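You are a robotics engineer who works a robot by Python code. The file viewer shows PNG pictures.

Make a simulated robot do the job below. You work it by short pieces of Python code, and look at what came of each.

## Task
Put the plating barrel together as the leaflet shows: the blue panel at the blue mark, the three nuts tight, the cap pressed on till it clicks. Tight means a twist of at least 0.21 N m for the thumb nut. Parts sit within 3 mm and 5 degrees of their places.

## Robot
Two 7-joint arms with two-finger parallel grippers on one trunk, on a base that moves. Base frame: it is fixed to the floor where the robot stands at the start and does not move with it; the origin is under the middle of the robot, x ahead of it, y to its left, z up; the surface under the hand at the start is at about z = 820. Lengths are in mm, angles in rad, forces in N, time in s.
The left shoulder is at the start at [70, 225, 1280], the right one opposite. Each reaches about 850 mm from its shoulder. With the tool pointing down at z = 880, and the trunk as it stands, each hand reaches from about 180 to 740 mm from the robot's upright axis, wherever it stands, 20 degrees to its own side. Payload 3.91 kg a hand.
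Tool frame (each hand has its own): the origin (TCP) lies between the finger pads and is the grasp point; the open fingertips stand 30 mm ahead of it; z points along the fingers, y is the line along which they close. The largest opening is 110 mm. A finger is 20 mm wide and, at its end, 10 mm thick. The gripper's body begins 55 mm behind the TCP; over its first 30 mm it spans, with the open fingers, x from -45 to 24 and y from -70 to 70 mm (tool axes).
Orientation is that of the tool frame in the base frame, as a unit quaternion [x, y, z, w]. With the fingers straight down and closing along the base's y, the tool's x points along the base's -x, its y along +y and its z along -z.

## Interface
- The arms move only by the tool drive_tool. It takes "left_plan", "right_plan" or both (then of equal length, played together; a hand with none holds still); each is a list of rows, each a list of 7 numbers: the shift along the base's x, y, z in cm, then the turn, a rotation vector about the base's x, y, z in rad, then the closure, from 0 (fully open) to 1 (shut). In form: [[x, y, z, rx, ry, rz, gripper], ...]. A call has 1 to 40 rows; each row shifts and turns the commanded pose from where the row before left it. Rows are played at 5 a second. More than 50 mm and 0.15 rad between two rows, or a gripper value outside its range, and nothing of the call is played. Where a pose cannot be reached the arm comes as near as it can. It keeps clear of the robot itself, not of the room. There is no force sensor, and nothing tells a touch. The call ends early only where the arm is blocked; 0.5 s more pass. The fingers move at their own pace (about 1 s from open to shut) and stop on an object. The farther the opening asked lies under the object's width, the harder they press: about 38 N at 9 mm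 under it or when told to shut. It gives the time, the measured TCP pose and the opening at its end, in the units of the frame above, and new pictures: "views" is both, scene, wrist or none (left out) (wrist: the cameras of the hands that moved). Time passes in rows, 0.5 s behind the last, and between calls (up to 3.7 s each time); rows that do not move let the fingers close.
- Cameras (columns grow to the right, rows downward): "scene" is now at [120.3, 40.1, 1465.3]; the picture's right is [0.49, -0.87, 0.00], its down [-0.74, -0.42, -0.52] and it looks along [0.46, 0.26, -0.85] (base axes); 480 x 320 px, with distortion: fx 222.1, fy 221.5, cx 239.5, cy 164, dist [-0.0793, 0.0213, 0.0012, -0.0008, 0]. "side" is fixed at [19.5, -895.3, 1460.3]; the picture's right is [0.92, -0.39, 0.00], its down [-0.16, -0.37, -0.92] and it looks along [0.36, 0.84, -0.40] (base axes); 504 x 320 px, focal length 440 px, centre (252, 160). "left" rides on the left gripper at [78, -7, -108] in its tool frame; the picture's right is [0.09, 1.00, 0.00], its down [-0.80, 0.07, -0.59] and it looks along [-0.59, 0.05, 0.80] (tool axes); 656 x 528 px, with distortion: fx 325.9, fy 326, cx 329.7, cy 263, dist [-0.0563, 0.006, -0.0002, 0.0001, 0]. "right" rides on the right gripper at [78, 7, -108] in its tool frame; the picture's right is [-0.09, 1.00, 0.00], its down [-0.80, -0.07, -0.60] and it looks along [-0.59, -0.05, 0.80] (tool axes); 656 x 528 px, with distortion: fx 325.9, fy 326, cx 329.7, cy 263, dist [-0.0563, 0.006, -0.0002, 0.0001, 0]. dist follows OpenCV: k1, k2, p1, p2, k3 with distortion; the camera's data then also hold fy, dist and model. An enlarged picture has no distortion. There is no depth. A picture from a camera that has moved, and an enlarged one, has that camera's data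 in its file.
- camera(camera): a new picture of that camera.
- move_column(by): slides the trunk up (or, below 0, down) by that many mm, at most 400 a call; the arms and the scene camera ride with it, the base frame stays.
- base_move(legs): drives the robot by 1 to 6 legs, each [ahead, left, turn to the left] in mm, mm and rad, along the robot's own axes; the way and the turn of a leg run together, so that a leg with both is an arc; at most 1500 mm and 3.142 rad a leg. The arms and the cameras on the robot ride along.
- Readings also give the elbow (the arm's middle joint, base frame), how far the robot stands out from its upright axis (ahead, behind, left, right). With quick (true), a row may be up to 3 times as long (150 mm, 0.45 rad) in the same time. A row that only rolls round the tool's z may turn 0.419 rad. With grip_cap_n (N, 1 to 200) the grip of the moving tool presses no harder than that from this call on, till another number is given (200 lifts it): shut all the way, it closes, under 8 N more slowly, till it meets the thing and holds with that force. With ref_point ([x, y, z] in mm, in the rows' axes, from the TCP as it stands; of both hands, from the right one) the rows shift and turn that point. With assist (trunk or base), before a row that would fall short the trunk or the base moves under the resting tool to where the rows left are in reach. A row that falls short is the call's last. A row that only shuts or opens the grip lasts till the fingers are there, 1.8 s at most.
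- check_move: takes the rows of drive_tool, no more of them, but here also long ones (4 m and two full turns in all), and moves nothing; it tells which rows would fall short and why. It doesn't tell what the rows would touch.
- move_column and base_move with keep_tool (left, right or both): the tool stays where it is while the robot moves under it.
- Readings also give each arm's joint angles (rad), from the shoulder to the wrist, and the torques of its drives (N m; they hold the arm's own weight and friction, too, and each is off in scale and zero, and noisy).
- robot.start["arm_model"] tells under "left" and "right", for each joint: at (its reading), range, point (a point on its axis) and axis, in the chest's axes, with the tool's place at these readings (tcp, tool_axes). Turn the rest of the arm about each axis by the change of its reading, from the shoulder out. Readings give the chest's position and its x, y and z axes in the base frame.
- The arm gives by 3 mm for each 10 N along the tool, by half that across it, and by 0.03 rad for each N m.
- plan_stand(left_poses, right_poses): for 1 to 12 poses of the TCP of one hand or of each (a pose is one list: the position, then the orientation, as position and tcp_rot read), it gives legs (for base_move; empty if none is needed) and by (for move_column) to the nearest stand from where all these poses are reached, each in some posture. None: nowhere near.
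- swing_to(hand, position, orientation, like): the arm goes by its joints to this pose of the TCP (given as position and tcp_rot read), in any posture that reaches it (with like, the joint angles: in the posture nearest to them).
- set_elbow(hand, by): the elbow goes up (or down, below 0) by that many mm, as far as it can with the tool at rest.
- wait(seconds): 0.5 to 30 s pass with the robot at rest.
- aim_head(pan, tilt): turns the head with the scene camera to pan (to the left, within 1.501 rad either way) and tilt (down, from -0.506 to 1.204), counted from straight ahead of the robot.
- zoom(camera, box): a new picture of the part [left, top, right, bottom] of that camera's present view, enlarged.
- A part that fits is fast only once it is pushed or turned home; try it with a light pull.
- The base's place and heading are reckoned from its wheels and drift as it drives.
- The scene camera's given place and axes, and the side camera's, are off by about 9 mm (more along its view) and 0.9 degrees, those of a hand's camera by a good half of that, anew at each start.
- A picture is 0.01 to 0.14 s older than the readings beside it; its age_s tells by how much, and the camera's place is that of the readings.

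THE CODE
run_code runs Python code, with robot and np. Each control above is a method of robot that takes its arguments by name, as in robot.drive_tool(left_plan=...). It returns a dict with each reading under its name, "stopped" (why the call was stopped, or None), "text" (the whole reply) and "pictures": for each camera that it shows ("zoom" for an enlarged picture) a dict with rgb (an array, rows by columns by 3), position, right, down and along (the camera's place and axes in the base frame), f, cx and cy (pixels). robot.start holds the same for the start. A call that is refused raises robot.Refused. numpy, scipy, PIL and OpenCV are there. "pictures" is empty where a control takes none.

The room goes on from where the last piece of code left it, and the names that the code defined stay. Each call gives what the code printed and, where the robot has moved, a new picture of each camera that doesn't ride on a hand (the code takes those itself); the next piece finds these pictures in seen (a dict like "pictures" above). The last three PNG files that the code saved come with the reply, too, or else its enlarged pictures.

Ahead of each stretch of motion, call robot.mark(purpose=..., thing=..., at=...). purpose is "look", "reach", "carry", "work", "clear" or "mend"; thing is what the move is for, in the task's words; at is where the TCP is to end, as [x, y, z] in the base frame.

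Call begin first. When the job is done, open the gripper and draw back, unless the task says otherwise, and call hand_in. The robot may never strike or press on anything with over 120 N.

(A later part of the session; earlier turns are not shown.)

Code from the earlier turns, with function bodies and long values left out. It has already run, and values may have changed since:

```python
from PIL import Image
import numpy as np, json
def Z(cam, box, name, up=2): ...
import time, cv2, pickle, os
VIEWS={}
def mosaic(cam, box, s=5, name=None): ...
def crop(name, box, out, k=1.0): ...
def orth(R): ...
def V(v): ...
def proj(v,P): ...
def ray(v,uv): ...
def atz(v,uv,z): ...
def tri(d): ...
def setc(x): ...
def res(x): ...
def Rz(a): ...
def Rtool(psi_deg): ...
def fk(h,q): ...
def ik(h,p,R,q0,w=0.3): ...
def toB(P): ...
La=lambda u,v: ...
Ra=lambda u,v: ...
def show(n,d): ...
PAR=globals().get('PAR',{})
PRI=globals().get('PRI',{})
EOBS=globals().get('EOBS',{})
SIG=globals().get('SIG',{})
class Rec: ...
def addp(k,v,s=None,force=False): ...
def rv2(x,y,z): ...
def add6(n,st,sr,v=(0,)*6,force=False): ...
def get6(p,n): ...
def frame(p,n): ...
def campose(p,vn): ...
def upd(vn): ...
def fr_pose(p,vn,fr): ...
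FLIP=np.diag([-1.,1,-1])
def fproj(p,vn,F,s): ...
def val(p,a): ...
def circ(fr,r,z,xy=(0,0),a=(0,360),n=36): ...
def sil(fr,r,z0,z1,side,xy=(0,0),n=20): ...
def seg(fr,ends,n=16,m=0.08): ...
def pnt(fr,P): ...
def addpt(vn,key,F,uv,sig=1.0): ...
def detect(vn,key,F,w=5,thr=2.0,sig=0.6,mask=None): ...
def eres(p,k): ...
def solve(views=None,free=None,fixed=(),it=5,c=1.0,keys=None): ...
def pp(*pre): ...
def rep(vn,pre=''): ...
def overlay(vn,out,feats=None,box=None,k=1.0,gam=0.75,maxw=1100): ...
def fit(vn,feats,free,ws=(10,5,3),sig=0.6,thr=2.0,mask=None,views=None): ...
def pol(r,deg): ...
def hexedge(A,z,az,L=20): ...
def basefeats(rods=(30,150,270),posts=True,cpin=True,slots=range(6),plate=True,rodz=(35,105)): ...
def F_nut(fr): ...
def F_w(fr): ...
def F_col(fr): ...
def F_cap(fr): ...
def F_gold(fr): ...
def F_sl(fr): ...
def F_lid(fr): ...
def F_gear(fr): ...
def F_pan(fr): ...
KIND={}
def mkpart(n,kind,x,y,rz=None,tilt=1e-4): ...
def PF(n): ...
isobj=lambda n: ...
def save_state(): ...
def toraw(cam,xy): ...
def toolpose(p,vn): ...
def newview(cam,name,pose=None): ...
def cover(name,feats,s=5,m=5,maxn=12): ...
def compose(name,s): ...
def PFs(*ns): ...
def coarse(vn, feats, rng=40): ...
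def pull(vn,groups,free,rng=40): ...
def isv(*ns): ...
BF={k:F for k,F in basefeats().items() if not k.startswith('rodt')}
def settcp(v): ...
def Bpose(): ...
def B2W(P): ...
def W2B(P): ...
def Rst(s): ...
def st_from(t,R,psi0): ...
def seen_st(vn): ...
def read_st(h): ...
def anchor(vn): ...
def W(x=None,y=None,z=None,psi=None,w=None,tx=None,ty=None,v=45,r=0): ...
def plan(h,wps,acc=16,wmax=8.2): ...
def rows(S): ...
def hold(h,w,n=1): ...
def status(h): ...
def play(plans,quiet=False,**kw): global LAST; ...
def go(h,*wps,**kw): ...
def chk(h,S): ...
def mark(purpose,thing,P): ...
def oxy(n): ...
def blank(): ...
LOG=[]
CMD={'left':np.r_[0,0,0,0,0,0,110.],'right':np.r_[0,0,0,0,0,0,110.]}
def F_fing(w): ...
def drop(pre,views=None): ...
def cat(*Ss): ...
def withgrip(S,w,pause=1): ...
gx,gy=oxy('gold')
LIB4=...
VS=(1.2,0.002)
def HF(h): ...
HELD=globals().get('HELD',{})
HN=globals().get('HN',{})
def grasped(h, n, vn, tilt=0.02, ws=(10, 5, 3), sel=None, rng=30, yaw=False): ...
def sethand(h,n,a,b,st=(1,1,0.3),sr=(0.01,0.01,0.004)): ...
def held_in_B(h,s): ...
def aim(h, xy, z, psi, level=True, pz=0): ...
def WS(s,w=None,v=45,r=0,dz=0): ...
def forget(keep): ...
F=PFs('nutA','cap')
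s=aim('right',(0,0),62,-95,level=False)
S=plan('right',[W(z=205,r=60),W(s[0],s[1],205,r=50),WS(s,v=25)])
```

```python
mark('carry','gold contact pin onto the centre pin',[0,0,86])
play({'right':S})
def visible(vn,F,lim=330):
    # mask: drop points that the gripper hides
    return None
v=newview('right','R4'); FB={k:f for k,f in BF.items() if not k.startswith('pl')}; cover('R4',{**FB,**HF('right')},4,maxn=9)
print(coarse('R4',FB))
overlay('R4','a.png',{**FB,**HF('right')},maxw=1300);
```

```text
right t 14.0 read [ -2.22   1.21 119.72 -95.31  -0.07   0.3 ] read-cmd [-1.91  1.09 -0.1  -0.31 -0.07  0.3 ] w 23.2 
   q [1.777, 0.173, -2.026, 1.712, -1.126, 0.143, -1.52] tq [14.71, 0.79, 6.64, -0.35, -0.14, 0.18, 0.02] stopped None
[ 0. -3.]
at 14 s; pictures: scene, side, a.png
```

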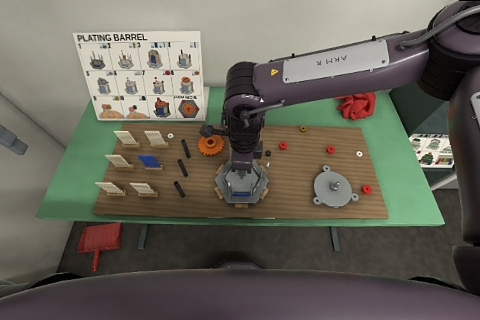

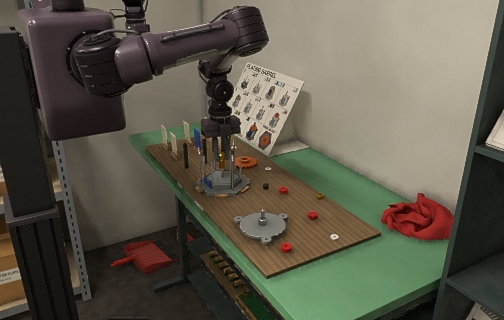

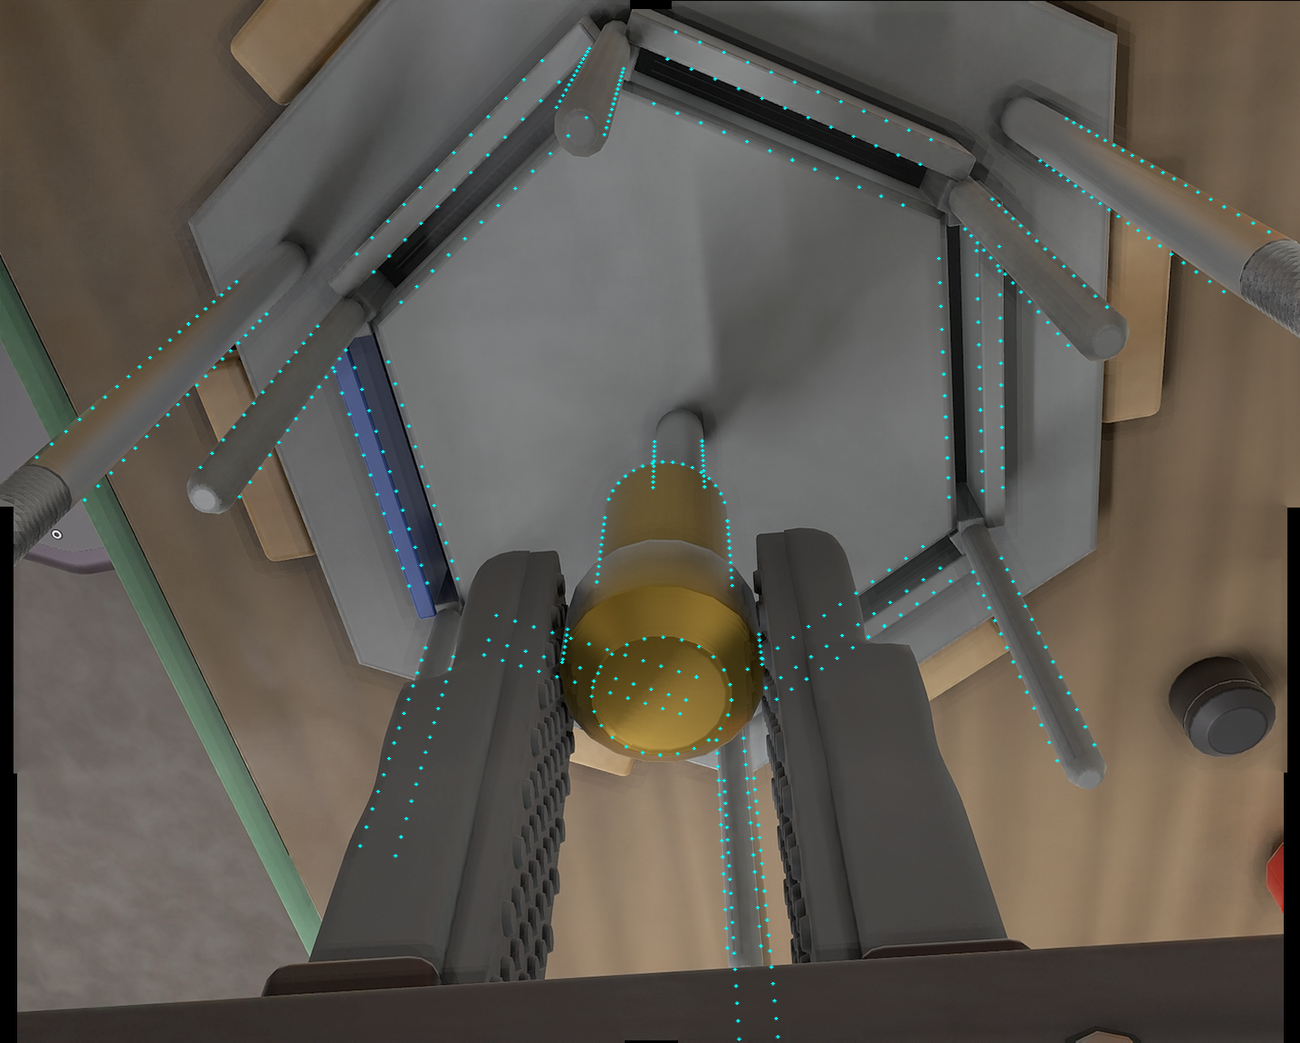

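```python
LIB5=r'''
def sd_cyl(P,xy,r,z0,z1): return np.maximum(np.hypot(P[...,0]-xy[0],P[...,1]-xy[1])-r,np.maximum(z0-P[...,2],P[...,2]-z1))
def sd_box(P,lo,hi): return np.maximum(np.array(lo)-P,P-np.array(hi)).max(-1)
def shape(n):
    k=KIND[n]
    if k is F_gold: return [lambda P:sd_cyl(P,(0,0),8.9,0,31),lambda P:sd_cyl(P,(0,0),11.8,31,44.5)]
    if k is F_pan: return [lambda P:sd_box(P,(-2,-PAR['pan_w'],0),(2,PAR['pan_w'],PAR['panH']))]
    if k is F_sl: return [lambda P:sd_cyl(P,(0,0),6.9,0,91)]
    if k is F_nut: return [lambda P:sd_cyl(P,(0,0),13.8,3,15)]
    if k is F_w: return [lambda P:sd_cyl(P,(0,0),10,0,5)]
    if k is F_col: return [lambda P:sd_cyl(P,(0,0),11,0,12)]
    if k is F_cap: return [lambda P:sd_cyl(P,(0,0),9,0,15)]
    if k is F_gear: return [lambda P:sd_cyl(P,(0,0),20,0,20),lambda P:sd_cyl(P,(0,0),45,0,10)]
    if k is F_lid: return [lambda P:sd_cyl(P,(0,0),60,6,16),lambda P:sd_cyl(P,(0,0),11,16,35),lambda P:sd_cyl(P,(0,0),5,35,58)]+[lambda P,a=a:sd_cyl(P,pol(70,a),12.5,6,16) for a in(30,150,270)]
GONE=globals().get('GONE',set())
def occluders(vn):
    v=VIEWS[vn]; O=[]
    for a in(30,150,270): O.append(('B',lambda P,a=a:sd_cyl(P,pol(PAR['rodR'],a),3,10,128)))
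    for a in range(30,360,60): O.append(('B',lambda P,a=a:sd_cyl(P,pol(PAR['postR'],a),2.55,28,100)))
    for n in KIND:
        if n not in HELD.values() and n not in GONE:
            for f in shape(n): O.append(('B:o'+n,f))
    if v['cam'] in('left','right'):
        w=v['w']/2
        O+= [('T',lambda P:sd_box(np.abs(P*[1,1,0])+P*[0,0,1],(-1,w,-2),(10.3,w+11,30))),('T',lambda P:sd_box(np.abs(P*[1,1,0])+P*[0,0,1],(-1,w,-56),(12,w+19,5))),('T',lambda P:sd_box(P,(-45,-75,-130),(25,75,-53)))]
        if HELD.get(v['cam']):
            for f in shape(HELD[v['cam']]): O.append(('T:'+HN[v['cam']],f))
    return O
def vis(vn,feats,m=0.8):
    O=[(fr_pose(PAR,vn,fr),f) for fr,f in occluders(vn)]; c,Rc=campose(PAR,vn); out={}
    for k,F in feats.items():
        t,R=fr_pose(PAR,vn,F['fr']); P=F['fn'](PAR,R.T@(c-t),F['s'])@R.T+t
        d=c-P; L=np.linalg.norm(d,axis=1,keepdims=True); u=np.arange(0,min(L.min()-20,320),1.0)
        Q=P[:,None,:]+(d/L)[:,None,:]*u[None,:,None]; ok=np.ones(len(P),bool)
        q=(P-c)@Rc; ok&=(q[:,2]>20)&(np.abs(q[:,0]/q[:,2])<1.08)&(np.abs(q[:,1]/q[:,2])<0.86)
        for (a,b),f in O:
            sd=f((Q-a)@b)
            if np.median(np.abs(sd[:,0]))<0.8: ok&=sd.min(1)>-1.2
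            else: ok&=sd.min(1)>m
        if ok.sum()>=3: out[k]={**F,'s':F['s'][ok]}
    return out
def look(h,vn,feats,s=4,maxn=9,rng=30,ws=(8,4,3),held=True,pic='a.png',maxw=900,hsel=None,hrng=0,groups=None):
    v=newview(h,vn); Fs=vis(vn,feats); Fh={k:f for k,f in vis(vn,HF(h)).items() if hsel is None or hsel(k[5:])} if (held and HELD.get(h)) else {}
    cover(vn,{**Fs,**Fh},s,maxn=maxn)
    refit(h,vn,feats,rng,ws,held,pic,maxw,hsel,hrng,groups)
def refit(h,vn,feats,rng=30,ws=(8,4,3),held=True,pic='a.png',maxw=900,hsel=None,hrng=0,groups=None):
    drop('',[vn]); Fs=vis(vn,feats)
    if rng: pull(vn,[g for g in [vis(vn,g) for g in groups] if g] if groups else [Fs],isv(vn),rng)
    Fs=vis(vn,feats); fit(vn,Fs,isv(vn),ws=ws)
    if held and HELD.get(h):
        Fh={k:f for k,f in vis(vn,HF(h)).items() if hsel is None or hsel(k[5:])}
        if hrng: pull(vn,[Fh],isv(HN[h]),hrng)
        fit(vn,Fh,isv(HN[h]),ws=(6,3)); pp(HN[h]); rep(vn,'held')
        a,b=held_in_B(h,seen_st(vn)); print('part foot',a,'tilt',np.degrees(np.cross([0,0,1],b[:,2])[:2]),'yaw',round(np.degrees(np.arctan2(b[1,0],b[0,0])),2))
    r=np.concatenate([eres(PAR,k) for k in EOBS if k[0]==vn and not k[1].startswith('held')]); print('n',len(r),'med',round(np.median(np.abs(r)),2),'inl',round((np.abs(r)<1).mean(),2),'sig',np.array([SIG[vn+'.'+a] for a in 'xyz']))
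    s_=seen_st(vn); print('seen',s_,'seen-cmd',s_-CMD[h][:6])
    if pic: overlay(vn,pic,maxw=maxw)
    else: blank()
'''
open('lib5.py','w').write(LIB5); exec(LIB5)
add6('R4',*VS,force=True)
FB={k:f for k,f in BF.items() if not k.startswith('pl')}
refit('right','R4',FB,hsel=lambda k:k in('t','b','sl','sr'),maxw=1200); rep('R4')
```

```text
hgold x=0.11(0.09) y=0.28(0.03) z=-57.40(0.21) rx=0.53d(0.06) ry=-0.36d(0.09) rz=94.64d(0.23)
R4 held_t:23/-0.0/0.3 held_sl:5/-0.4/0.4 held_sr:5/0.3/0.3 held_b:16/0.0/0.5
part foot [-2.27 -0.49 61.  ] tilt [-0.3  -0.38] yaw -0.43
n 366 med 0.37 inl 0.8 sig [0.02 0.02 0.07]
seen [ -2.41  -0.46 118.41 -95.07   0.1    0.12] seen-cmd [-2.1  -0.57 -1.41 -0.07  0.1   0.12]
R4 rod30-1:20/0.7/0.7 rod301:20/0.0/0.1 rod150-1:20/-0.3/0.3 rod1501:14/0.2/0.2 rod270-1:10/0.1/0.1 post30-1:14/-0.3/0.3 post301:14/-0.1/0.2 post90-1:14/0.2/0.2 post901:14/0.0/0.2 post150-1:14/-0.2/0.3 post1501:14/0.4/0.4 post270-1:10/-0.8/0.8 post2701:9/0.7/1.0 post330-1:14/-0.6/0.6 post3301:14/0.2/0.4 cp-1:5/0.2/0.5 cp1:3/0.1/0.1 in0:12/-0.0/0.7 wi0:11/0.0/0.1 wo0:10/0.1/0.1 in60:10/-0.5/0.5 wi60:12/0.2/0.2 wo60:12/-0.7/1.2 in120:9/0.2/0.2 wi120:12/0.8/0.8 wo120:12/-2.0/2.0 in180:12/-2.8/2.8 wi180:12/-1.3/1.3 wo180:11/1.0/1.0 in300:4/-0.2/0.2 wi300:4/1.5/1.5 held_t:23/-0.0/0.3 held_sl:5/-0.4/0.4 held_sr:5/0.3/0.3 held_b:16/0.0/0.5
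at 14 s; pictures: a.png
```

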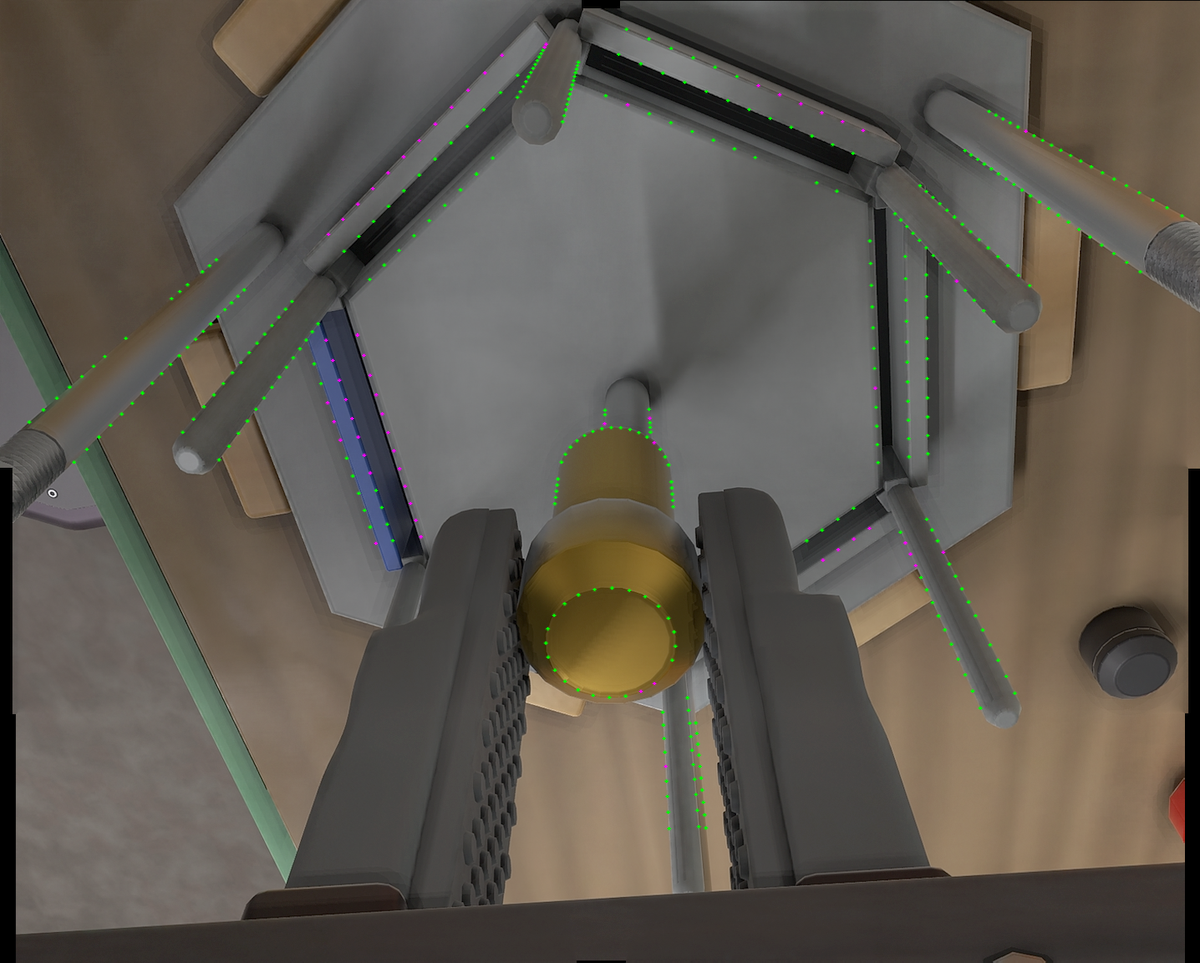

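```python
anchor('R4')
s=aim('right',(0,0),56.5,-95.07,level=False); print(s)
go('right',WS(s,v=6))
gsel=lambda k:k in('t','b','sl','sr')
look('right','R5',FB,hsel=gsel,pic=None)
```

```text
seen [ -2.41  -0.46 118.41 -95.07   0.1    0.12] seen-cmd [-2.1  -0.57 -1.41 -0.07  0.1   0.12] seen-read [-0.19 -1.66 -1.32  0.25  0.17 -0.18]
[ -0.26   0.14 113.9  -95.07   0.     0.  ]
right t 14.8 read [ -0.63   0.22 115.32 -95.39  -0.07   0.3 ] read-cmd [-0.37  0.08  1.42 -0.32 -0.07  0.3 ] w 23.2 
   q [1.768, 0.166, -2.032, 1.698, -1.121, 0.14, -1.527] tq [15.11, 1.57, 6.36, 0.01, 0.0, 0.0, -0.02] stopped None
hgold x=0.14(0.09) y=0.28(0.03) z=-57.43(0.20) rx=0.52d(0.06) ry=-0.38d(0.09) rz=94.64d(0.23)
R5 held_t:24/-0.1/0.2 held_sl:5/-0.4/0.4 held_sr:5/0.3/0.3 held_b:16/0.0/0.4
part foot [ 0.04  0.91 57.05] tilt [-0.37 -0.41] yaw -0.67
n 353 med 0.48 inl 0.79 sig [0.02 0.02 0.06]
seen [ -0.16   1.01 114.48 -95.31   0.06   0.06] seen-cmd [ 0.11  0.87  0.58 -0.24  0.06  0.06]
at 15 s; pictures: scene, side, z.png
```

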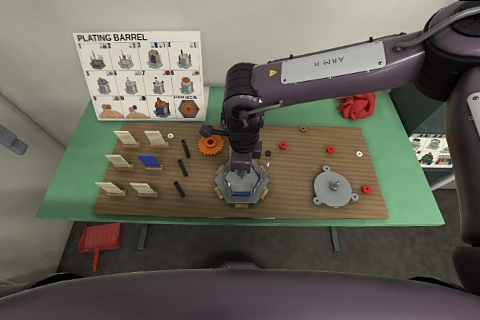

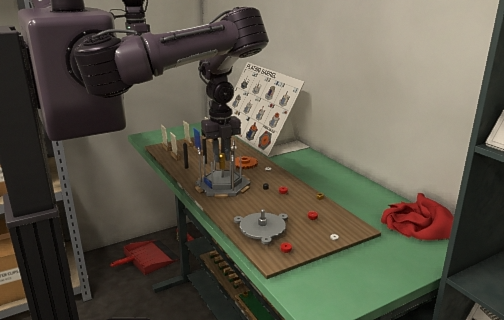

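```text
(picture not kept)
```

```python
look('right','R6',FB,hsel=gsel,pic=None,maxn=6)
print(VIEWS['R5']['pos'],VIEWS['R6']['pos'])
for t,c,r in LOG: print(t,c['right'][:3],r['right_position'],r['chest position'],r['robot x, y, heading'],r['trunk travel left (down, up)'])
```

```text
hgold x=0.14(0.09) y=0.27(0.03) z=-57.44(0.20) rx=0.52d(0.06) ry=-0.38d(0.09) rz=94.64d(0.23)
R6 held_t:23/-0.0/0.1 held_sl:5/-0.4/0.4 held_sr:5/0.3/0.3 held_b:16/0.1/0.4
part foot [ 0.04  0.9  57.02] tilt [-0.37 -0.42] yaw -0.67
n 355 med 0.46 inl 0.79 sig [0.02 0.02 0.06]
seen [ -0.16   1.01 114.46 -95.32   0.05   0.06] seen-cmd [ 0.11  0.88  0.55 -0.25  0.05  0.06]
[ 429.4  358.4 1054.5] [ 429.4  358.4 1054.5]
8.2 [ 204.96 -158.95   95.  ] [645.6, 146.6, 927.2] [3.9, 235.0, 1279.5] [0.7, 232.6, 0.119] [-775.0, 165.0]
10.9 [ 204.72 -158.72   58.  ] [644.5, 146.7, 888.7] [4.0, 235.2, 1279.5] [0.7, 232.6, 0.119] [-775.0, 165.0]
14.0 [ -0.31   0.11 119.82] [423.3, 281.7, 949.9] [3.1, 234.6, 1281.0] [0.7, 232.6, 0.119] [-775.0, 165.0]
14.8 [ -0.26   0.14 113.9 ] [425.0, 280.9, 945.5] [3.0, 234.8, 1281.0] [0.7, 232.6, 0.119] [-775.0, 165.0]
at 15 s; pictures: z.png
```

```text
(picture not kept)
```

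```python
anchor('R6')
s=CMD['right'].copy(); s[1]-=0.65; s[2]-=3
mark('work','gold contact pin onto the centre pin',[0,0,86])
go('right',WS(s,v=5),WS(s,v=5,dz=-5.5))
look('right','R7',FB,hsel=gsel,pic=None,maxn=6)
```

```text
seen [ -0.16   1.01 114.46 -95.32   0.05   0.06] seen-cmd [ 0.11  0.88  0.55 -0.25  0.05  0.06] seen-read [ 0.47  0.8  -0.86  0.08  0.12 -0.24]
right t 15.7 read [ -0.25   0.97 105.92 -95.39   0.04  -0.2 ] read-cmd [-0.09  0.61 -0.04 -0.08 -0.01 -0.26] w 23.2 
   q [1.751, 0.161, -2.044, 1.691, -1.108, 0.119, -1.527] tq [15.89, 0.82, 6.46, -0.02, -0.11, 0.0, -0.01] stopped None
hgold x=0.32(0.08) y=0.26(0.03) z=-57.56(0.20) rx=0.53d(0.06) ry=-0.53d(0.09) rz=94.64d(0.23)
R7 held_t:23/-0.1/0.1 held_sl:5/-0.2/0.2 held_sr:5/0.0/0.0 held_b:16/0.0/0.3
part foot [ 0.11  0.22 47.43] tilt [-0.52 -0.47] yaw -0.66
n 344 med 0.51 inl 0.78 sig [0.02 0.02 0.06]
seen [ -0.12   0.51 105.   -95.3    0.05   0.01] seen-cmd [ 0.04  0.15 -0.96  0.01  0.   -0.06]
at 16 s; pictures: scene, side, z.png
```

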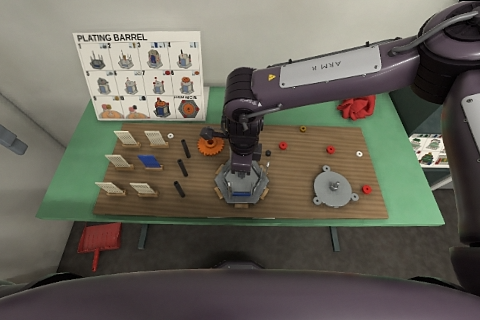

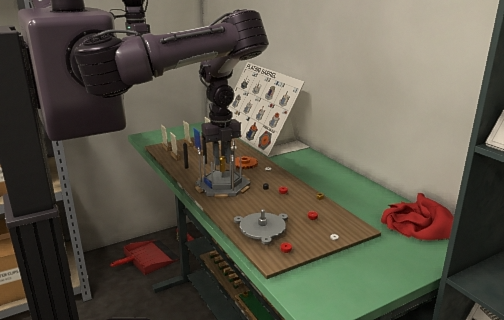

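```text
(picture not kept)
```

```python
anchor('R7')
go('right',W(z=105-19.2-2.5,v=7))
look('right','R8',FB,hsel=gsel,pic='a.png',maxn=6)
```

```text
seen [ -0.12   0.51 105.   -95.3    0.05   0.01] seen-cmd [ 0.04  0.15 -0.96  0.01  0.   -0.06] seen-read [ 0.13 -0.46 -0.93  0.09  0.01  0.2 ]
right t 16.8 read [  1.05   1.02  86.52 -95.39   0.04  -0.2 ] read-cmd [ 1.17  0.51  3.22 -0.09 -0.01 -0.2 ] w 23.2 
   q [1.71, 0.147, -2.07, 1.66, -1.08, 0.091, -1.543] tq [14.15, 0.33, 5.8, -0.05, 0.12, 0.04, -0.02] stopped None
hgold x=0.00(0.08) y=0.26(0.03) z=-57.46(0.20) rx=0.49d(0.06) ry=-0.24d(0.09) rz=94.64d(0.23)
R8 held_t:24/-0.1/0.2 held_sl:5/-0.4/0.4 held_sr:5/0.4/0.4 held_b:16/0.1/0.2
part foot [ 0.38  0.32 27.97] tilt [-0.27 -0.68] yaw -0.61
n 322 med 0.44 inl 0.85 sig [0.01 0.01 0.04]
seen [ -0.1    0.34  85.43 -95.25   0.01  -0.22] seen-cmd [ 0.03 -0.17  2.13  0.05 -0.04 -0.22]
at 17 s; pictures: scene, side, a.png
```

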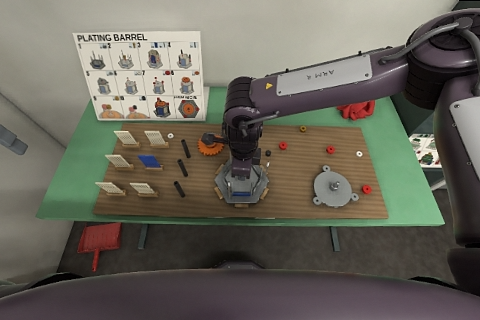

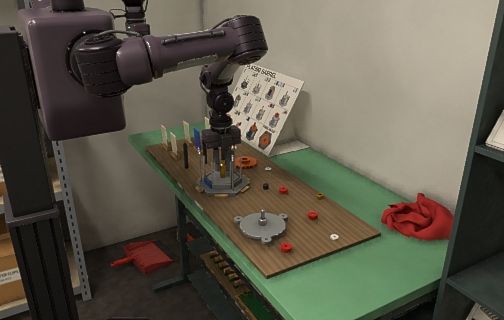

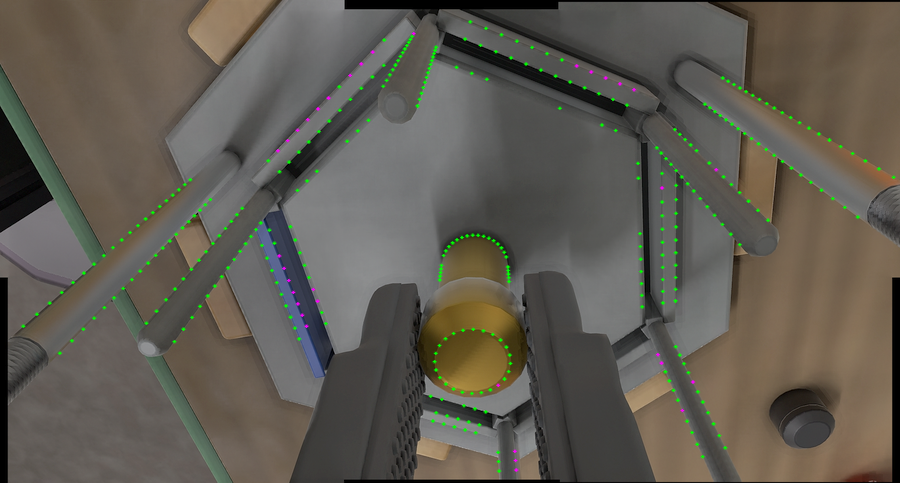

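```python
def topview(vn,c,z,half,k=6,gam=0.7):
    # picture resampled on a level plane of the barrel frame; up is +x, left is +y
    n=int(2*half*k); a=(np.arange(n)-n/2+0.5)/k; X,Y=np.meshgrid(-a,-a,indexing='ij')
    P=B2W(np.stack([c[0]+X,c[1]+Y,np.full_like(X,z)],-1).reshape(-1,3)); uv=proj(vn,P).reshape(n,n,2).astype(np.float32)
    return (255*(cv2.remap(VIEWS[vn]['rgb'],uv[...,0],uv[...,1],cv2.INTER_CUBIC)/255.)**gam).astype(np.uint8)
c=oxy('lid'); g=oxy('gear')
Image.fromarray(np.vstack([np.hstack([topview('R0',c,33,22,8),topview('R0',c,16,22,8),topview('S0',c,33,22,8)]),np.hstack([topview('L0',g,20,22,8),topview('R1',g,20,22,8),topview('R0',g,20,22,8)])])).save('a.png')
for n,(x,y) in dict(P1=(-50.2,286),P2=(-50.2,386),P4=(40,386)).items():
    PAR['o'+n+'.x']=x; PAR['o'+n+'.y']=y; PAR['o'+n+'.ry']=-np.radians(2.3); PAR['o'+n+'.rx']=0
for i in range(1,7): PRI[f'oP{i}.ry']=(-np.radians(2.3),0.01)
for w in (4,3):
    for vn,ns in dict(L0='12345',L1='12346',S0='123456',D0='123456').items():
        for i in ns:
            drop('P'+i+'_',[vn])
            for k,f in vis(vn,PF('P'+i)).items(): detect(vn,k,f,w)
    drop('P',['R1'])
    solve(['L0','L1','S0','D0'],lambda n:n.startswith('oP') or n in('pan_w','pan_t','panH'),it=3,keys=lambda k:k[1][0]=='P')
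pp(*[f'oP{i}' for i in range(1,7)],'pan_w','pan_t','panH')
overlay('L1','b.png',box=(700,200,1600,1050))
print(VIEWS['L1']['rgb'].shape)
```

```text
oP1 x=-50.26(0.07) y=285.49(0.11) z=0.00(0.01) rx=-0.10d(0.11) ry=-2.33d(0.05) rz=-0.08d(0.06)
oP2 x=-50.12(0.07) y=385.84(0.10) z=-0.00(0.01) rx=-0.02d(0.10) ry=-2.44d(0.05) rz=0.02d(0.06)
oP3 x=40.15(0.10) y=285.53(0.09) z=-0.00(0.01) rx=-0.07d(0.10) ry=-2.43d(0.08) rz=-0.15d(0.10)
oP4 x=39.98(0.10) y=385.64(0.11) z=-0.00(0.01) rx=-0.21d(0.10) ry=-2.38d(0.08) rz=-0.34d(0.09)
oP5 x=130.07(0.28) y=285.30(0.19) z=0.00(0.01) rx=-0.18d(0.15) ry=-2.29d(0.19) rz=-0.06d(0.16)
oP6 x=130.12(0.17) y=385.96(0.15) z=0.00(0.01) rx=0.29d(0.14) ry=-2.39d(0.13) rz=0.22d(0.17)
pan_w =23.73(0.02)
pan_t =1.79(0.01)
panH =89.49(0.07)
(1034, 1652, 3)
at 17 s; pictures: a.png, b.png
```

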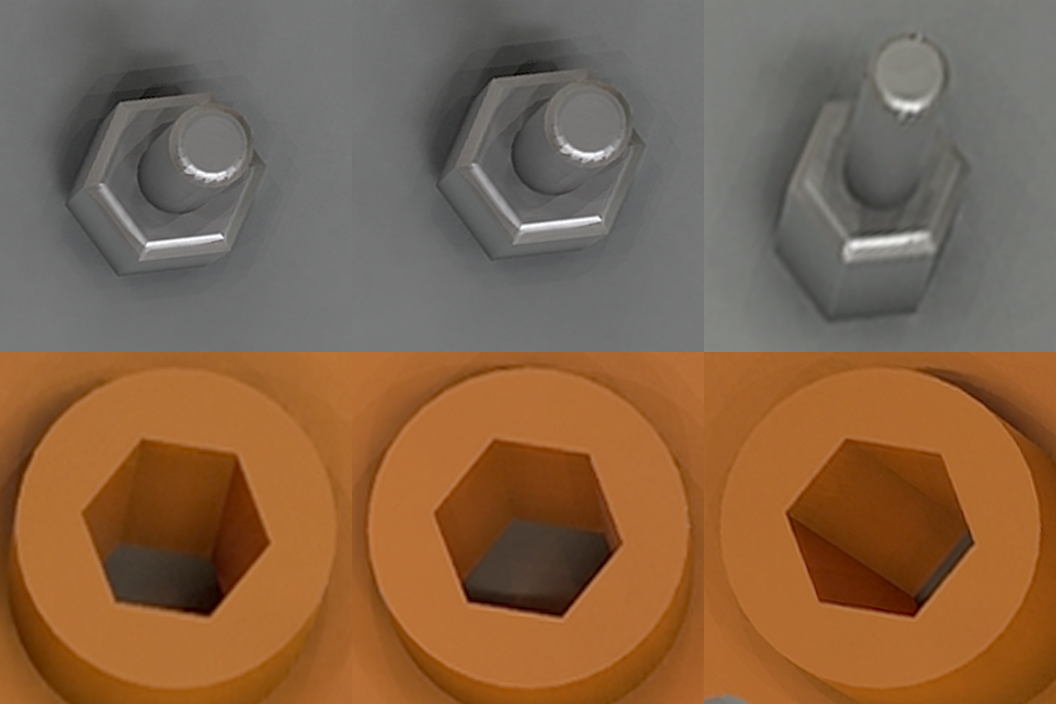

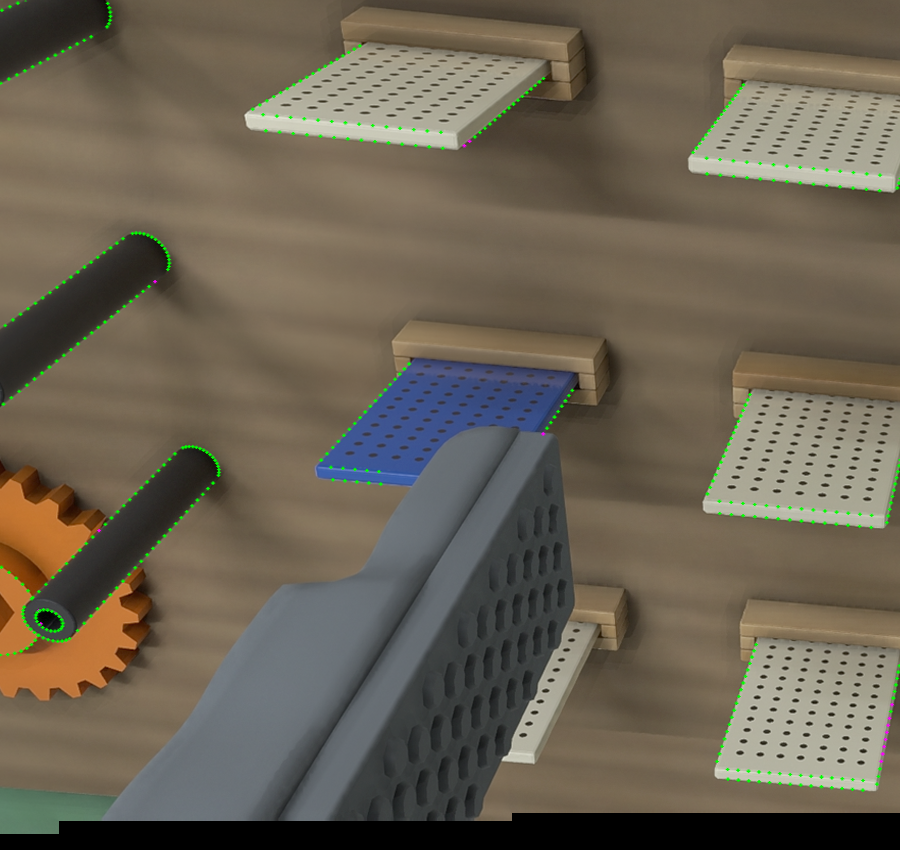

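```python
drop('held'); drop('gr_')
solve(it=3,c=0.8,views=['L0','R0','L1','R1','S0','D0','R2','R3','R4','R5','R7','R8'])
pp('B','HEleft','HEright'); print({k:round(float(v),2) for k,v in PAR.items() if '.' not in k})
im=topview('R8',(10,25),28,48,11,0.6); Image.fromarray(im).save('a.png')
im=topview('R1',(0,0),28,62,8,0.6); Image.fromarray(im).save('b.png')
```

```text
B x=425.54(0.38) y=280.76(0.40) z=830.84(0.55) rx=-0.00d(0.05) ry=-0.03d(0.05) rz=6.47d(0.05)
HEleft x=6.04(0.29) y=-5.28(0.29) z=0.09(0.26) rx=0.58d(0.08) ry=0.51d(0.09) rz=-0.15d(0.05)
HEright x=-5.45(0.19) y=-0.04(0.18) z=5.16(0.25) rx=-0.01d(0.06) ry=0.06d(0.06) rz=0.01d(0.03)
{'bump': 0.51, 'fw': 9.7, 'nutH': 14.88, 'wH': 4.89, 'earH': 15.88, 'sH': 90.68, 'rodR': 69.55, 'rodH': 127.26, 'rod_r': 2.98, 'rodt_r': 2.96, 'postR': 56.04, 'postH': 99.03, 'post_r': 2.54, 'cpinH': 54.13, 'cpin_r': 3.94, 'inA': 44.6, 'inH': 28.08, 'wallI': 50.43, 'wallO': 53.93, 'wallH': 27.74, 'plA': 75.05, 'plH': 10.97, 'nut_r': 13.68, 'nut_h': 3.34, 'w_r': 9.98, 'w_h': 3.48, 'col_r': 10.94, 'col_h': 5.3, 'colH': 11.9, 'cap_r': 8.94, 'capt_r': 5.76, 'capH': 16.46, 'g_r': 8.93, 'gh_r': 11.72, 'gt_r': 7.96, 'gH': 47.82, 's_r': 6.88, 's_h': 3.53, 'lid_r': 59.64, 'lidH': 15.37, 'ear_r': 12.42, 'ear_h': 3.62, 'earR': 69.6, 'stub_r': 4.95, 'stubH': 58.6, 'hub_r': 19.98, 'hubH': 19.93, 'pan_w': 23.71, 'pan_t': 1.79, 'panH': 89.45}
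at 17 s; pictures: a.png, b.png
```

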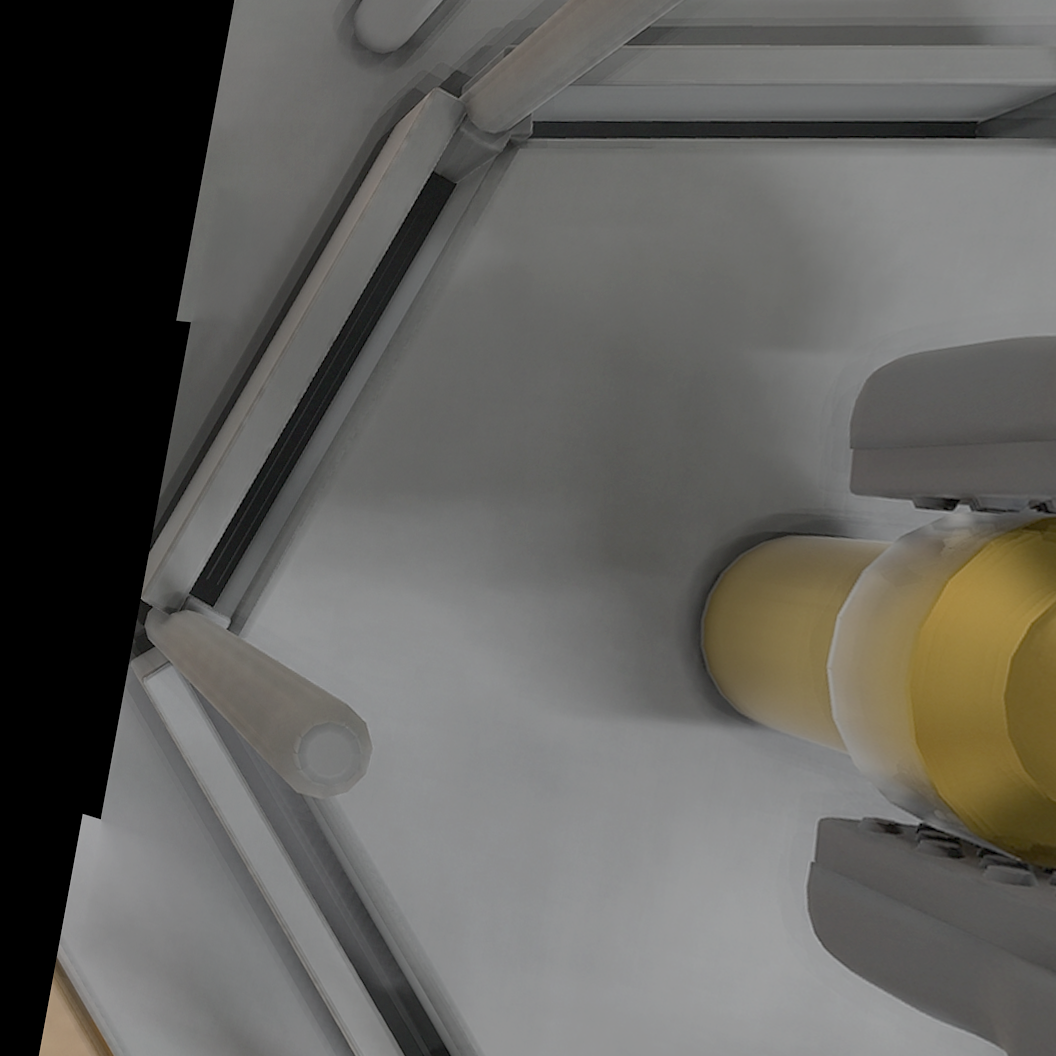

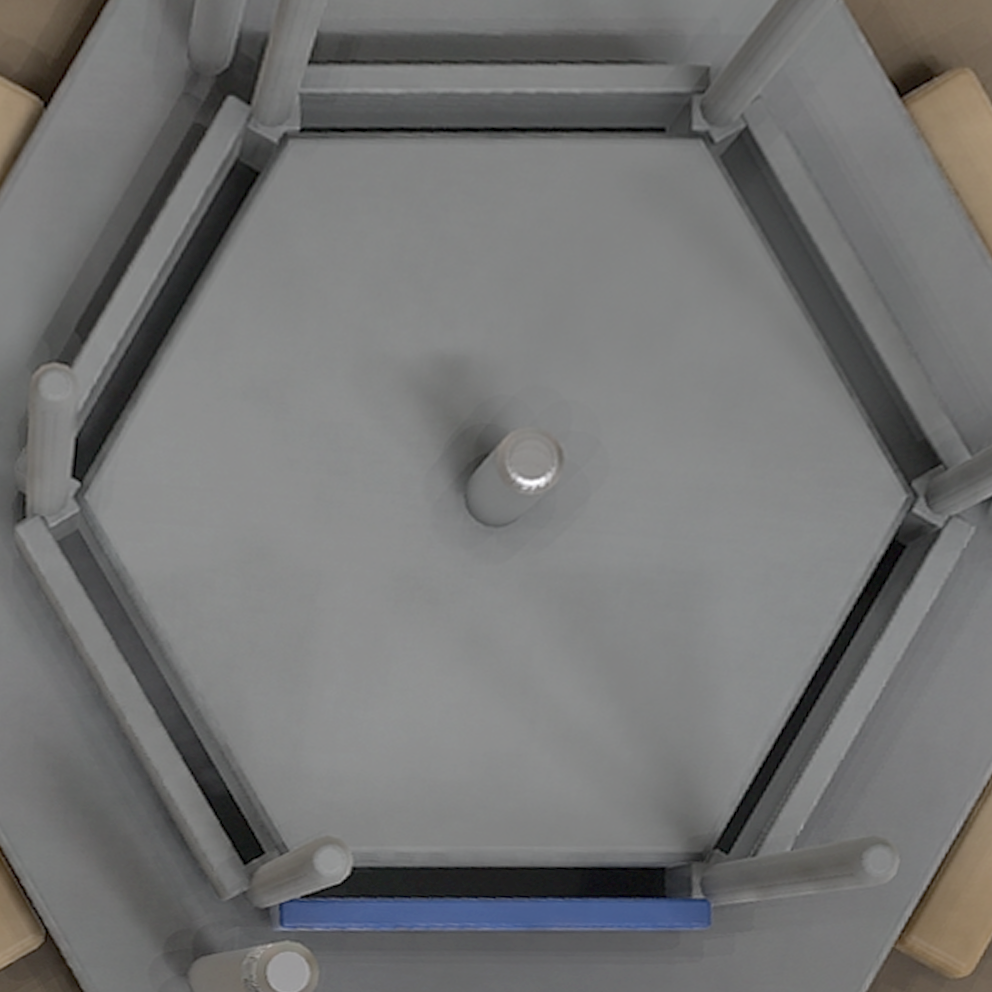

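```python
def placed(h,x,y,z,rz=None,tilt=(0,0)):
    n=HELD.pop(h); drop(n+'_'); drop('held'); drop('gr_')
    add6('o'+n,(0.5,0.5,0.3),(0.01,0.01,1e-3 if rz is None else 0.02),(x,y,z,tilt[0],tilt[1],rz or 0),force=True)
def opened(h,w,dz=0):
    s=CMD[h].copy(); s2=s.copy(); s2[6]=w; s2[2]+=dz; return np.array([s,s2])
mark('clear','gold contact pin',[0,0,200])
play({'right':opened('right',42)},quiet=True); placed('right',0,0,28)
lx,ly=oxy('lid')
SR=plan('right',[W(z=200,r=40),W(lx,ly,200,-83.5,44,0,0,r=60),W(z=125,v=30)])
SL=plan('left',[W(39.6,285.5,200,-90,30,0,0,r=50),W(z=132,v=25)])
chk('right',SR); chk('left',SL)
mark('reach','blue panel',[39.6,285.5,98])
play({'right':SR,'left':SL})
forget(['L0','R0','S0','D0'])
FP=PFs('P3','P1','P5','P2','P4','s1','s2','s3','wC','gear')
look('left','L2',FP,groups=[PFs('P3'),PFs('s2'),PFs('gear')],maxn=12,maxw=1200)
```

```text
13 rows; every row is in reach
16 rows; every row is in reach
right t 22.6 read [ -22.8  -282.9   126.14  -83.07   -0.15   -0.14] read-cmd [ 1.93  0.66  1.14  0.43 -0.15 -0.14] w 43.9 
   q [1.988, 1.058, -2.283, 2.051, -1.175, 0.016, -2.332] tq [10.68, -2.92, 5.9, 0.42, -0.2, 0.24, -0.02] stopped None
left t 22.6 read [ 37.77 283.18 133.58 -89.98   0.08  -0.06] read-cmd [-1.83 -2.32  1.58  0.02  0.08 -0.06] w 29.5 
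   q [-0.955, 2.426, 0.517, 1.855, -0.864, 0.271, 0.99] tq [15.85, 3.55, 5.18, -1.12, 0.0, 0.1, -0.1] stopped None
n 317 med 0.45 inl 0.73 sig [0.03 0.04 0.03]
seen [ 38.59 283.33 133.4  -90.1    0.04   0.01] seen-cmd [-1.01 -2.17  1.4  -0.1   0.04  0.01]
at 23 s; pictures: scene, side, a.png
```

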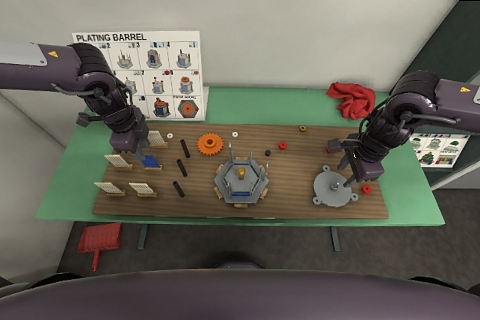

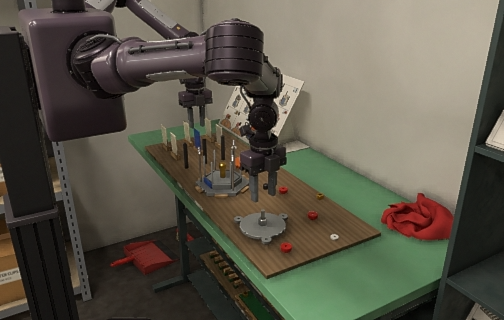

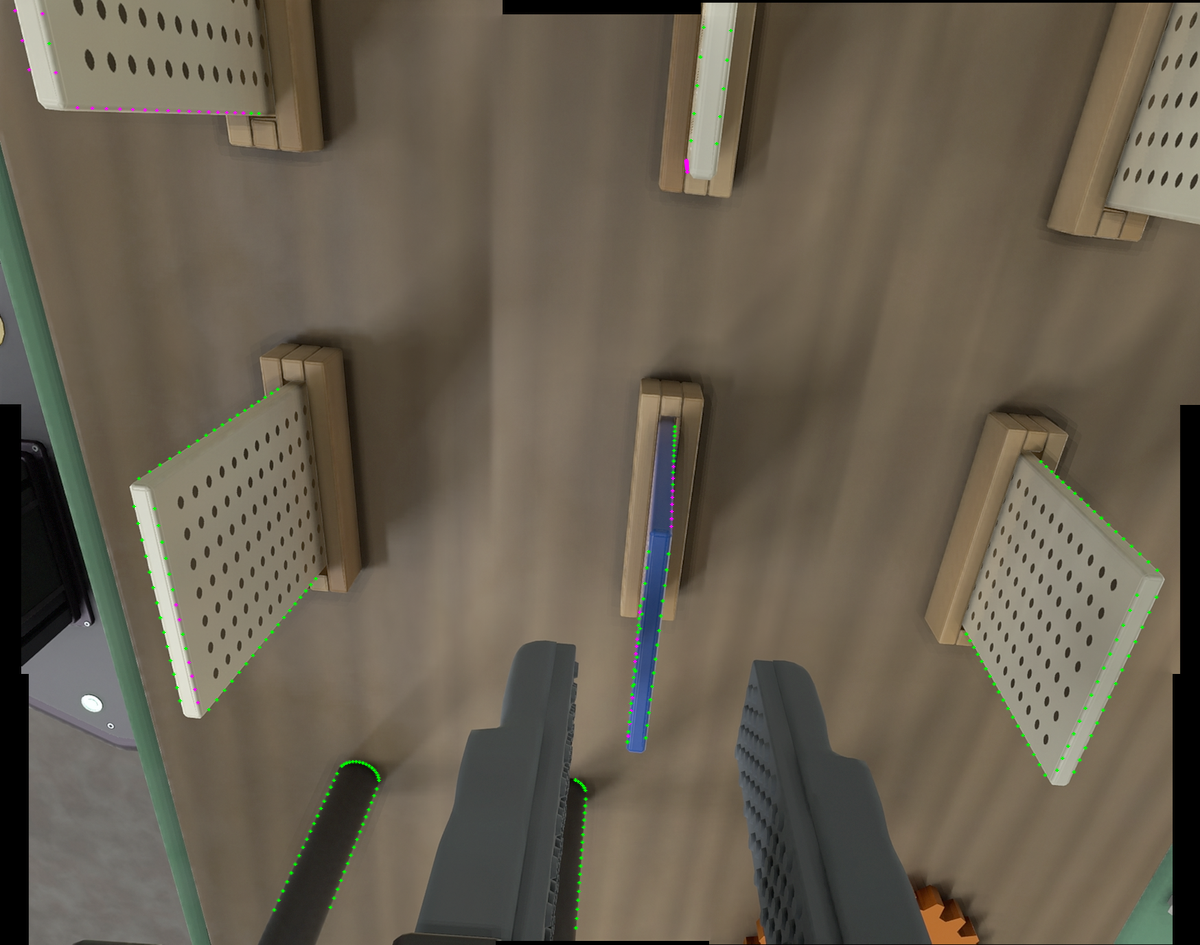

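```python
addp('pan_rho',0.7,0.3); PAR['pan_t']=2.0; PRI['pan_t']=(2.0,0.3); PAR['pan_w']=24.0; PRI['pan_w']=(24,0.5); addp('panZ0',0,0.01)
_oldFpan=F_pan
def F_pan(fr):
    F={}
    for ax in range(3):
        o=[a for a in range(3) if a!=ax]
        for s0 in(-1,1):
            for s1 in(-1,1):
                def geo(p,c,u,ax=ax,o=o,s0=s0,s1=s1):
                    rho=p['pan_rho']; hs=np.array([p['pan_t'],p['pan_w'],p['panH']/2]); cen=np.array([0,0,p['panH']/2])
                    q=np.zeros(3); q[o[0]]=s0*(hs[o[0]]-rho); q[o[1]]=s1*(hs[o[1]]-rho); d=(c-cen-q)[o]
                    n=np.array([-d[1],d[0]])/np.linalg.norm(d); n*=np.sign(n@[s0,s1]); q[o]+=rho*n
                    P=np.tile(cen+q,(len(u),1)); P[:,ax]=cen[ax]+u*(hs[ax]-rho)
                    return P,(d[0]*s0>0)!=(d[1]*s1>0)
                F[f'e{ax}{"+" if s0>0 else "-"}{"+" if s1>0 else "-"}']=dict(fr=fr,fn=lambda p,c,u,geo=geo:geo(p,c,u)[0],on=lambda p,c,geo=geo:geo(p,c,np.zeros(1))[1],
                    s=np.linspace(-0.6,0.6,5) if ax==0 else np.linspace(-0.95,0.95,16 if ax==1 else 24),ds=0.01)
    return F
for n in KIND:
    if KIND[n] is _oldFpan: KIND[n]=F_pan
LIB5=LIB5.replace("        d=c-P; L=","        if 'on' in F and not F['on'](PAR,R.T@(c-t)): continue\n        d=c-P; L=")
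LIB5=LIB5.replace("    for n in KIND:\n        if n not in HELD","    for x in(-50.4,39.8,130):\n        for y in(285.5,385.7): O.append(('B',lambda P,x=x,y=y:sd_box(P,(x-8.5,y-30,0),(x+8.5,y+30,17))))\n    for az in range(0,360,60): O.append(('B',lambda P,R=Rz(np.radians(az)):np.minimum(sd_box(P@R,(50.6,-27,0),(53.8,27,27.7)),sd_box(P@R,(0,-25.7,0),(44.6,25.7,27.9)))))\n    for n in KIND:\n        if n not in HELD")
exec(LIB5)
for w in (4,3):
    for vn,ns in dict(L0='12345',L1='12346',S0='123456',D0='123456',L2='123456').items():
        for i in ns:
            drop('P'+i+'_',[vn])
            for k,f in vis(vn,PF('P'+i)).items(): detect(vn,k,f,w)
    for k,f in vis('L2',F_fing(VIEWS['L2']['w'])).items(): detect('L2',k,f,6,sig=1.0)
    solve(it=3,c=0.8,views=['L0','R0','L1','R1','S0','D0','R2','R4','R8','L2'])
pp('B','HEleft',*[f'oP{i}' for i in range(1,7)],'pan_w','pan_t','panH','pan_rho','bump'); rep('L2'); anchor('L2')
def longchk(h,states):
    S=np.array([CMD[h]]+[np.r_[s,0,0,CMD[h][6]] for s in states]); print(robot.check_move(**{h+'_plan':rows(S)})['text'][:900])
longchk('left',[(40,285,98,-90),(40,285,240,-90),(-48,0,240,-90),(-48,0,109,-90),(-48,0,200,-90),(-50,285,200,-90),(-50,285,98,-90),(-50,285,240,-90),(24,-42,240,-150),(24,-42,109,-150),(24,-42,240,-150),(130,386,240,-90),(130,386,98,-90),(130,386,240,-90),(-24,-42,240,-30),(-24,-42,109,-30)])
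blank()
```

```text
Traceback (most recent call last):
  File "code34", line 28, in <module>
    for k,f in vis(vn,PF('P'+i)).items(): detect(vn,k,f,w)
                                          ~~~~~~^^^^^^^^^^
KeyError: 'rgb'
at 23 s; pictures: none, as the robot has not moved
```

```python
drop('P',['L1'])
for w in (4,3):
    for vn,ns in dict(L0='12345',S0='123456',D0='123456',L2='123456').items():
        for i in ns:
            drop('P'+i+'_',[vn])
            for k,f in vis(vn,PF('P'+i)).items(): detect(vn,k,f,w)
    for k,f in F_fing(VIEWS['L2']['w']).items(): detect('L2',k,f,6,sig=1.0)
    solve(it=3,c=0.8,views=['L0','R0','L1','R1','S0','D0','R2','R4','R8','L2'])
pp('B','HEleft',*[f'oP{i}' for i in range(1,7)],'pan_w','pan_t','panH','pan_rho','bump'); rep('L2'); anchor('L2')
def longchk(h,states):
    S=np.array([CMD[h]]+[np.r_[s,0,0,CMD[h][6]] for s in states]); print(robot.check_move(**{h+'_plan':rows(S)})['text'][:900])
longchk('left',[(40,285,98,-90),(40,285,240,-90),(-48,0,240,-90),(-48,0,109,-90),(-48,0,200,-90),(-50,285,200,-90),(-50,285,98,-90),(-50,285,240,-90),(24,-42,240,-150),(24,-42,109,-150),(24,-42,240,-150),(130,386,240,-90),(130,386,98,-90),(130,386,240,-90),(-24,-42,240,-30),(-24,-42,109,-30)])
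blank()
```

```text
B x=425.77(0.43) y=280.89(0.45) z=830.79(0.56) rx=0.02d(0.05) ry=-0.04d(0.05) rz=6.52d(0.05)
HEleft x=6.16(0.22) y=-5.62(0.22) z=-0.07(0.21) rx=0.50d(0.06) ry=0.50d(0.08) rz=-0.19d(0.04)
oP1 x=-50.06(0.15) y=285.44(0.37) z=0.00(0.01) rx=0.00d(0.10) ry=-2.50d(0.09) rz=-0.06d(0.07)
oP2 x=-50.12(0.12) y=385.42(0.47) z=0.00(0.01) rx=-0.03d(0.05) ry=-2.48d(0.07) rz=0.09d(0.07)
oP3 x=40.17(0.10) y=285.30(0.37) z=0.00(0.01) rx=-0.08d(0.10) ry=-2.54d(0.06) rz=-0.19d(0.07)
oP4 x=40.01(0.11) y=385.53(0.49) z=-0.00(0.01) rx=-0.01d(0.10) ry=-2.45d(0.06) rz=-0.14d(0.08)
oP5 x=130.45(0.20) y=285.38(0.35) z=-0.00(0.01) rx=-0.07d(0.07) ry=-2.60d(0.08) rz=-0.01d(0.07)
oP6 x=130.30(0.26) y=385.53(0.48) z=0.00(0.01) rx=-0.03d(0.12) ry=-2.54d(0.18) rz=0.36d(0.22)
pan_w =23.97(0.05)
pan_t =1.96(0.03)
panH =89.95(0.14)
pan_rho =0.91(0.12)
bump =0.59(0.06)
L2 s1_sl:18/0.2/0.2 s1_sr:16/-0.2/0.2 s1_b:16/-0.0/0.3 s2_sr:17/0.3/0.3 s2_b:6/0.1/0.2 P1_e0-+:5/0.1/0.1 P1_e1-+:16/0.1/0.1 P1_e2-+:19/0.0/0.1 P1_e2+-:19/0.0/0.1 P2_e0-+:5/-0.0/0.0 P2_e1-+:4/0.0/0.0 P2_e2+-:19/-0.0/0.1 P3_e0-+:5/-0.1/0.1 P3_e1++:16/1.0/1.0 P3_e2--:19/0.2/0.2 P3_e2++:19/0.0/0.1 P4_e0-+:5/-0.0/0.0 P4_e1++:6/-0.7/0.8 P4_e2--:19/-0.1/0.2 P5_e0-+:5/-0.0/0.0 P5_e1++:16/0.1/0.1 P5_e2--:19/0.0/0.1 P5_e2++:19/0.1/0.1 P6_e2--:10/-0.0/0.0 fi-1:12/2.9/2.9 ff-1:5/0.1/0.1 fi1:12/0.7/0.7 ff1:5/-0.1/0.1
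seen [ 38.47 283.32 133.39 -90.07   0.06   0.01] seen-cmd [-1.13 -2.18  1.39 -0.07  0.06  0.01] seen-read [ 0.66  0.22 -0.11 -0.03  0.    0.06]
left hand would fall short: row 3, 4, 5, 6, 9, 10, 11, 12, 15, 16 (row 3: joint 1, 2 at its end (1 is at the shoulder); short by 111.0 mm and 0.0 rad; another posture of the arm reaches the last pose; with assist the robot looks for a place from which the rows are in reach)
at 23 s; pictures: scene, side, z.png
```

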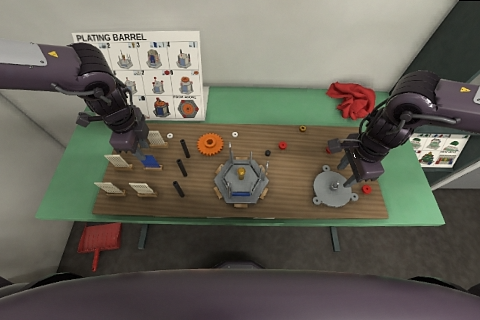

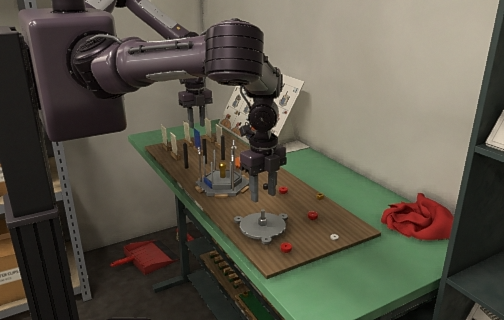

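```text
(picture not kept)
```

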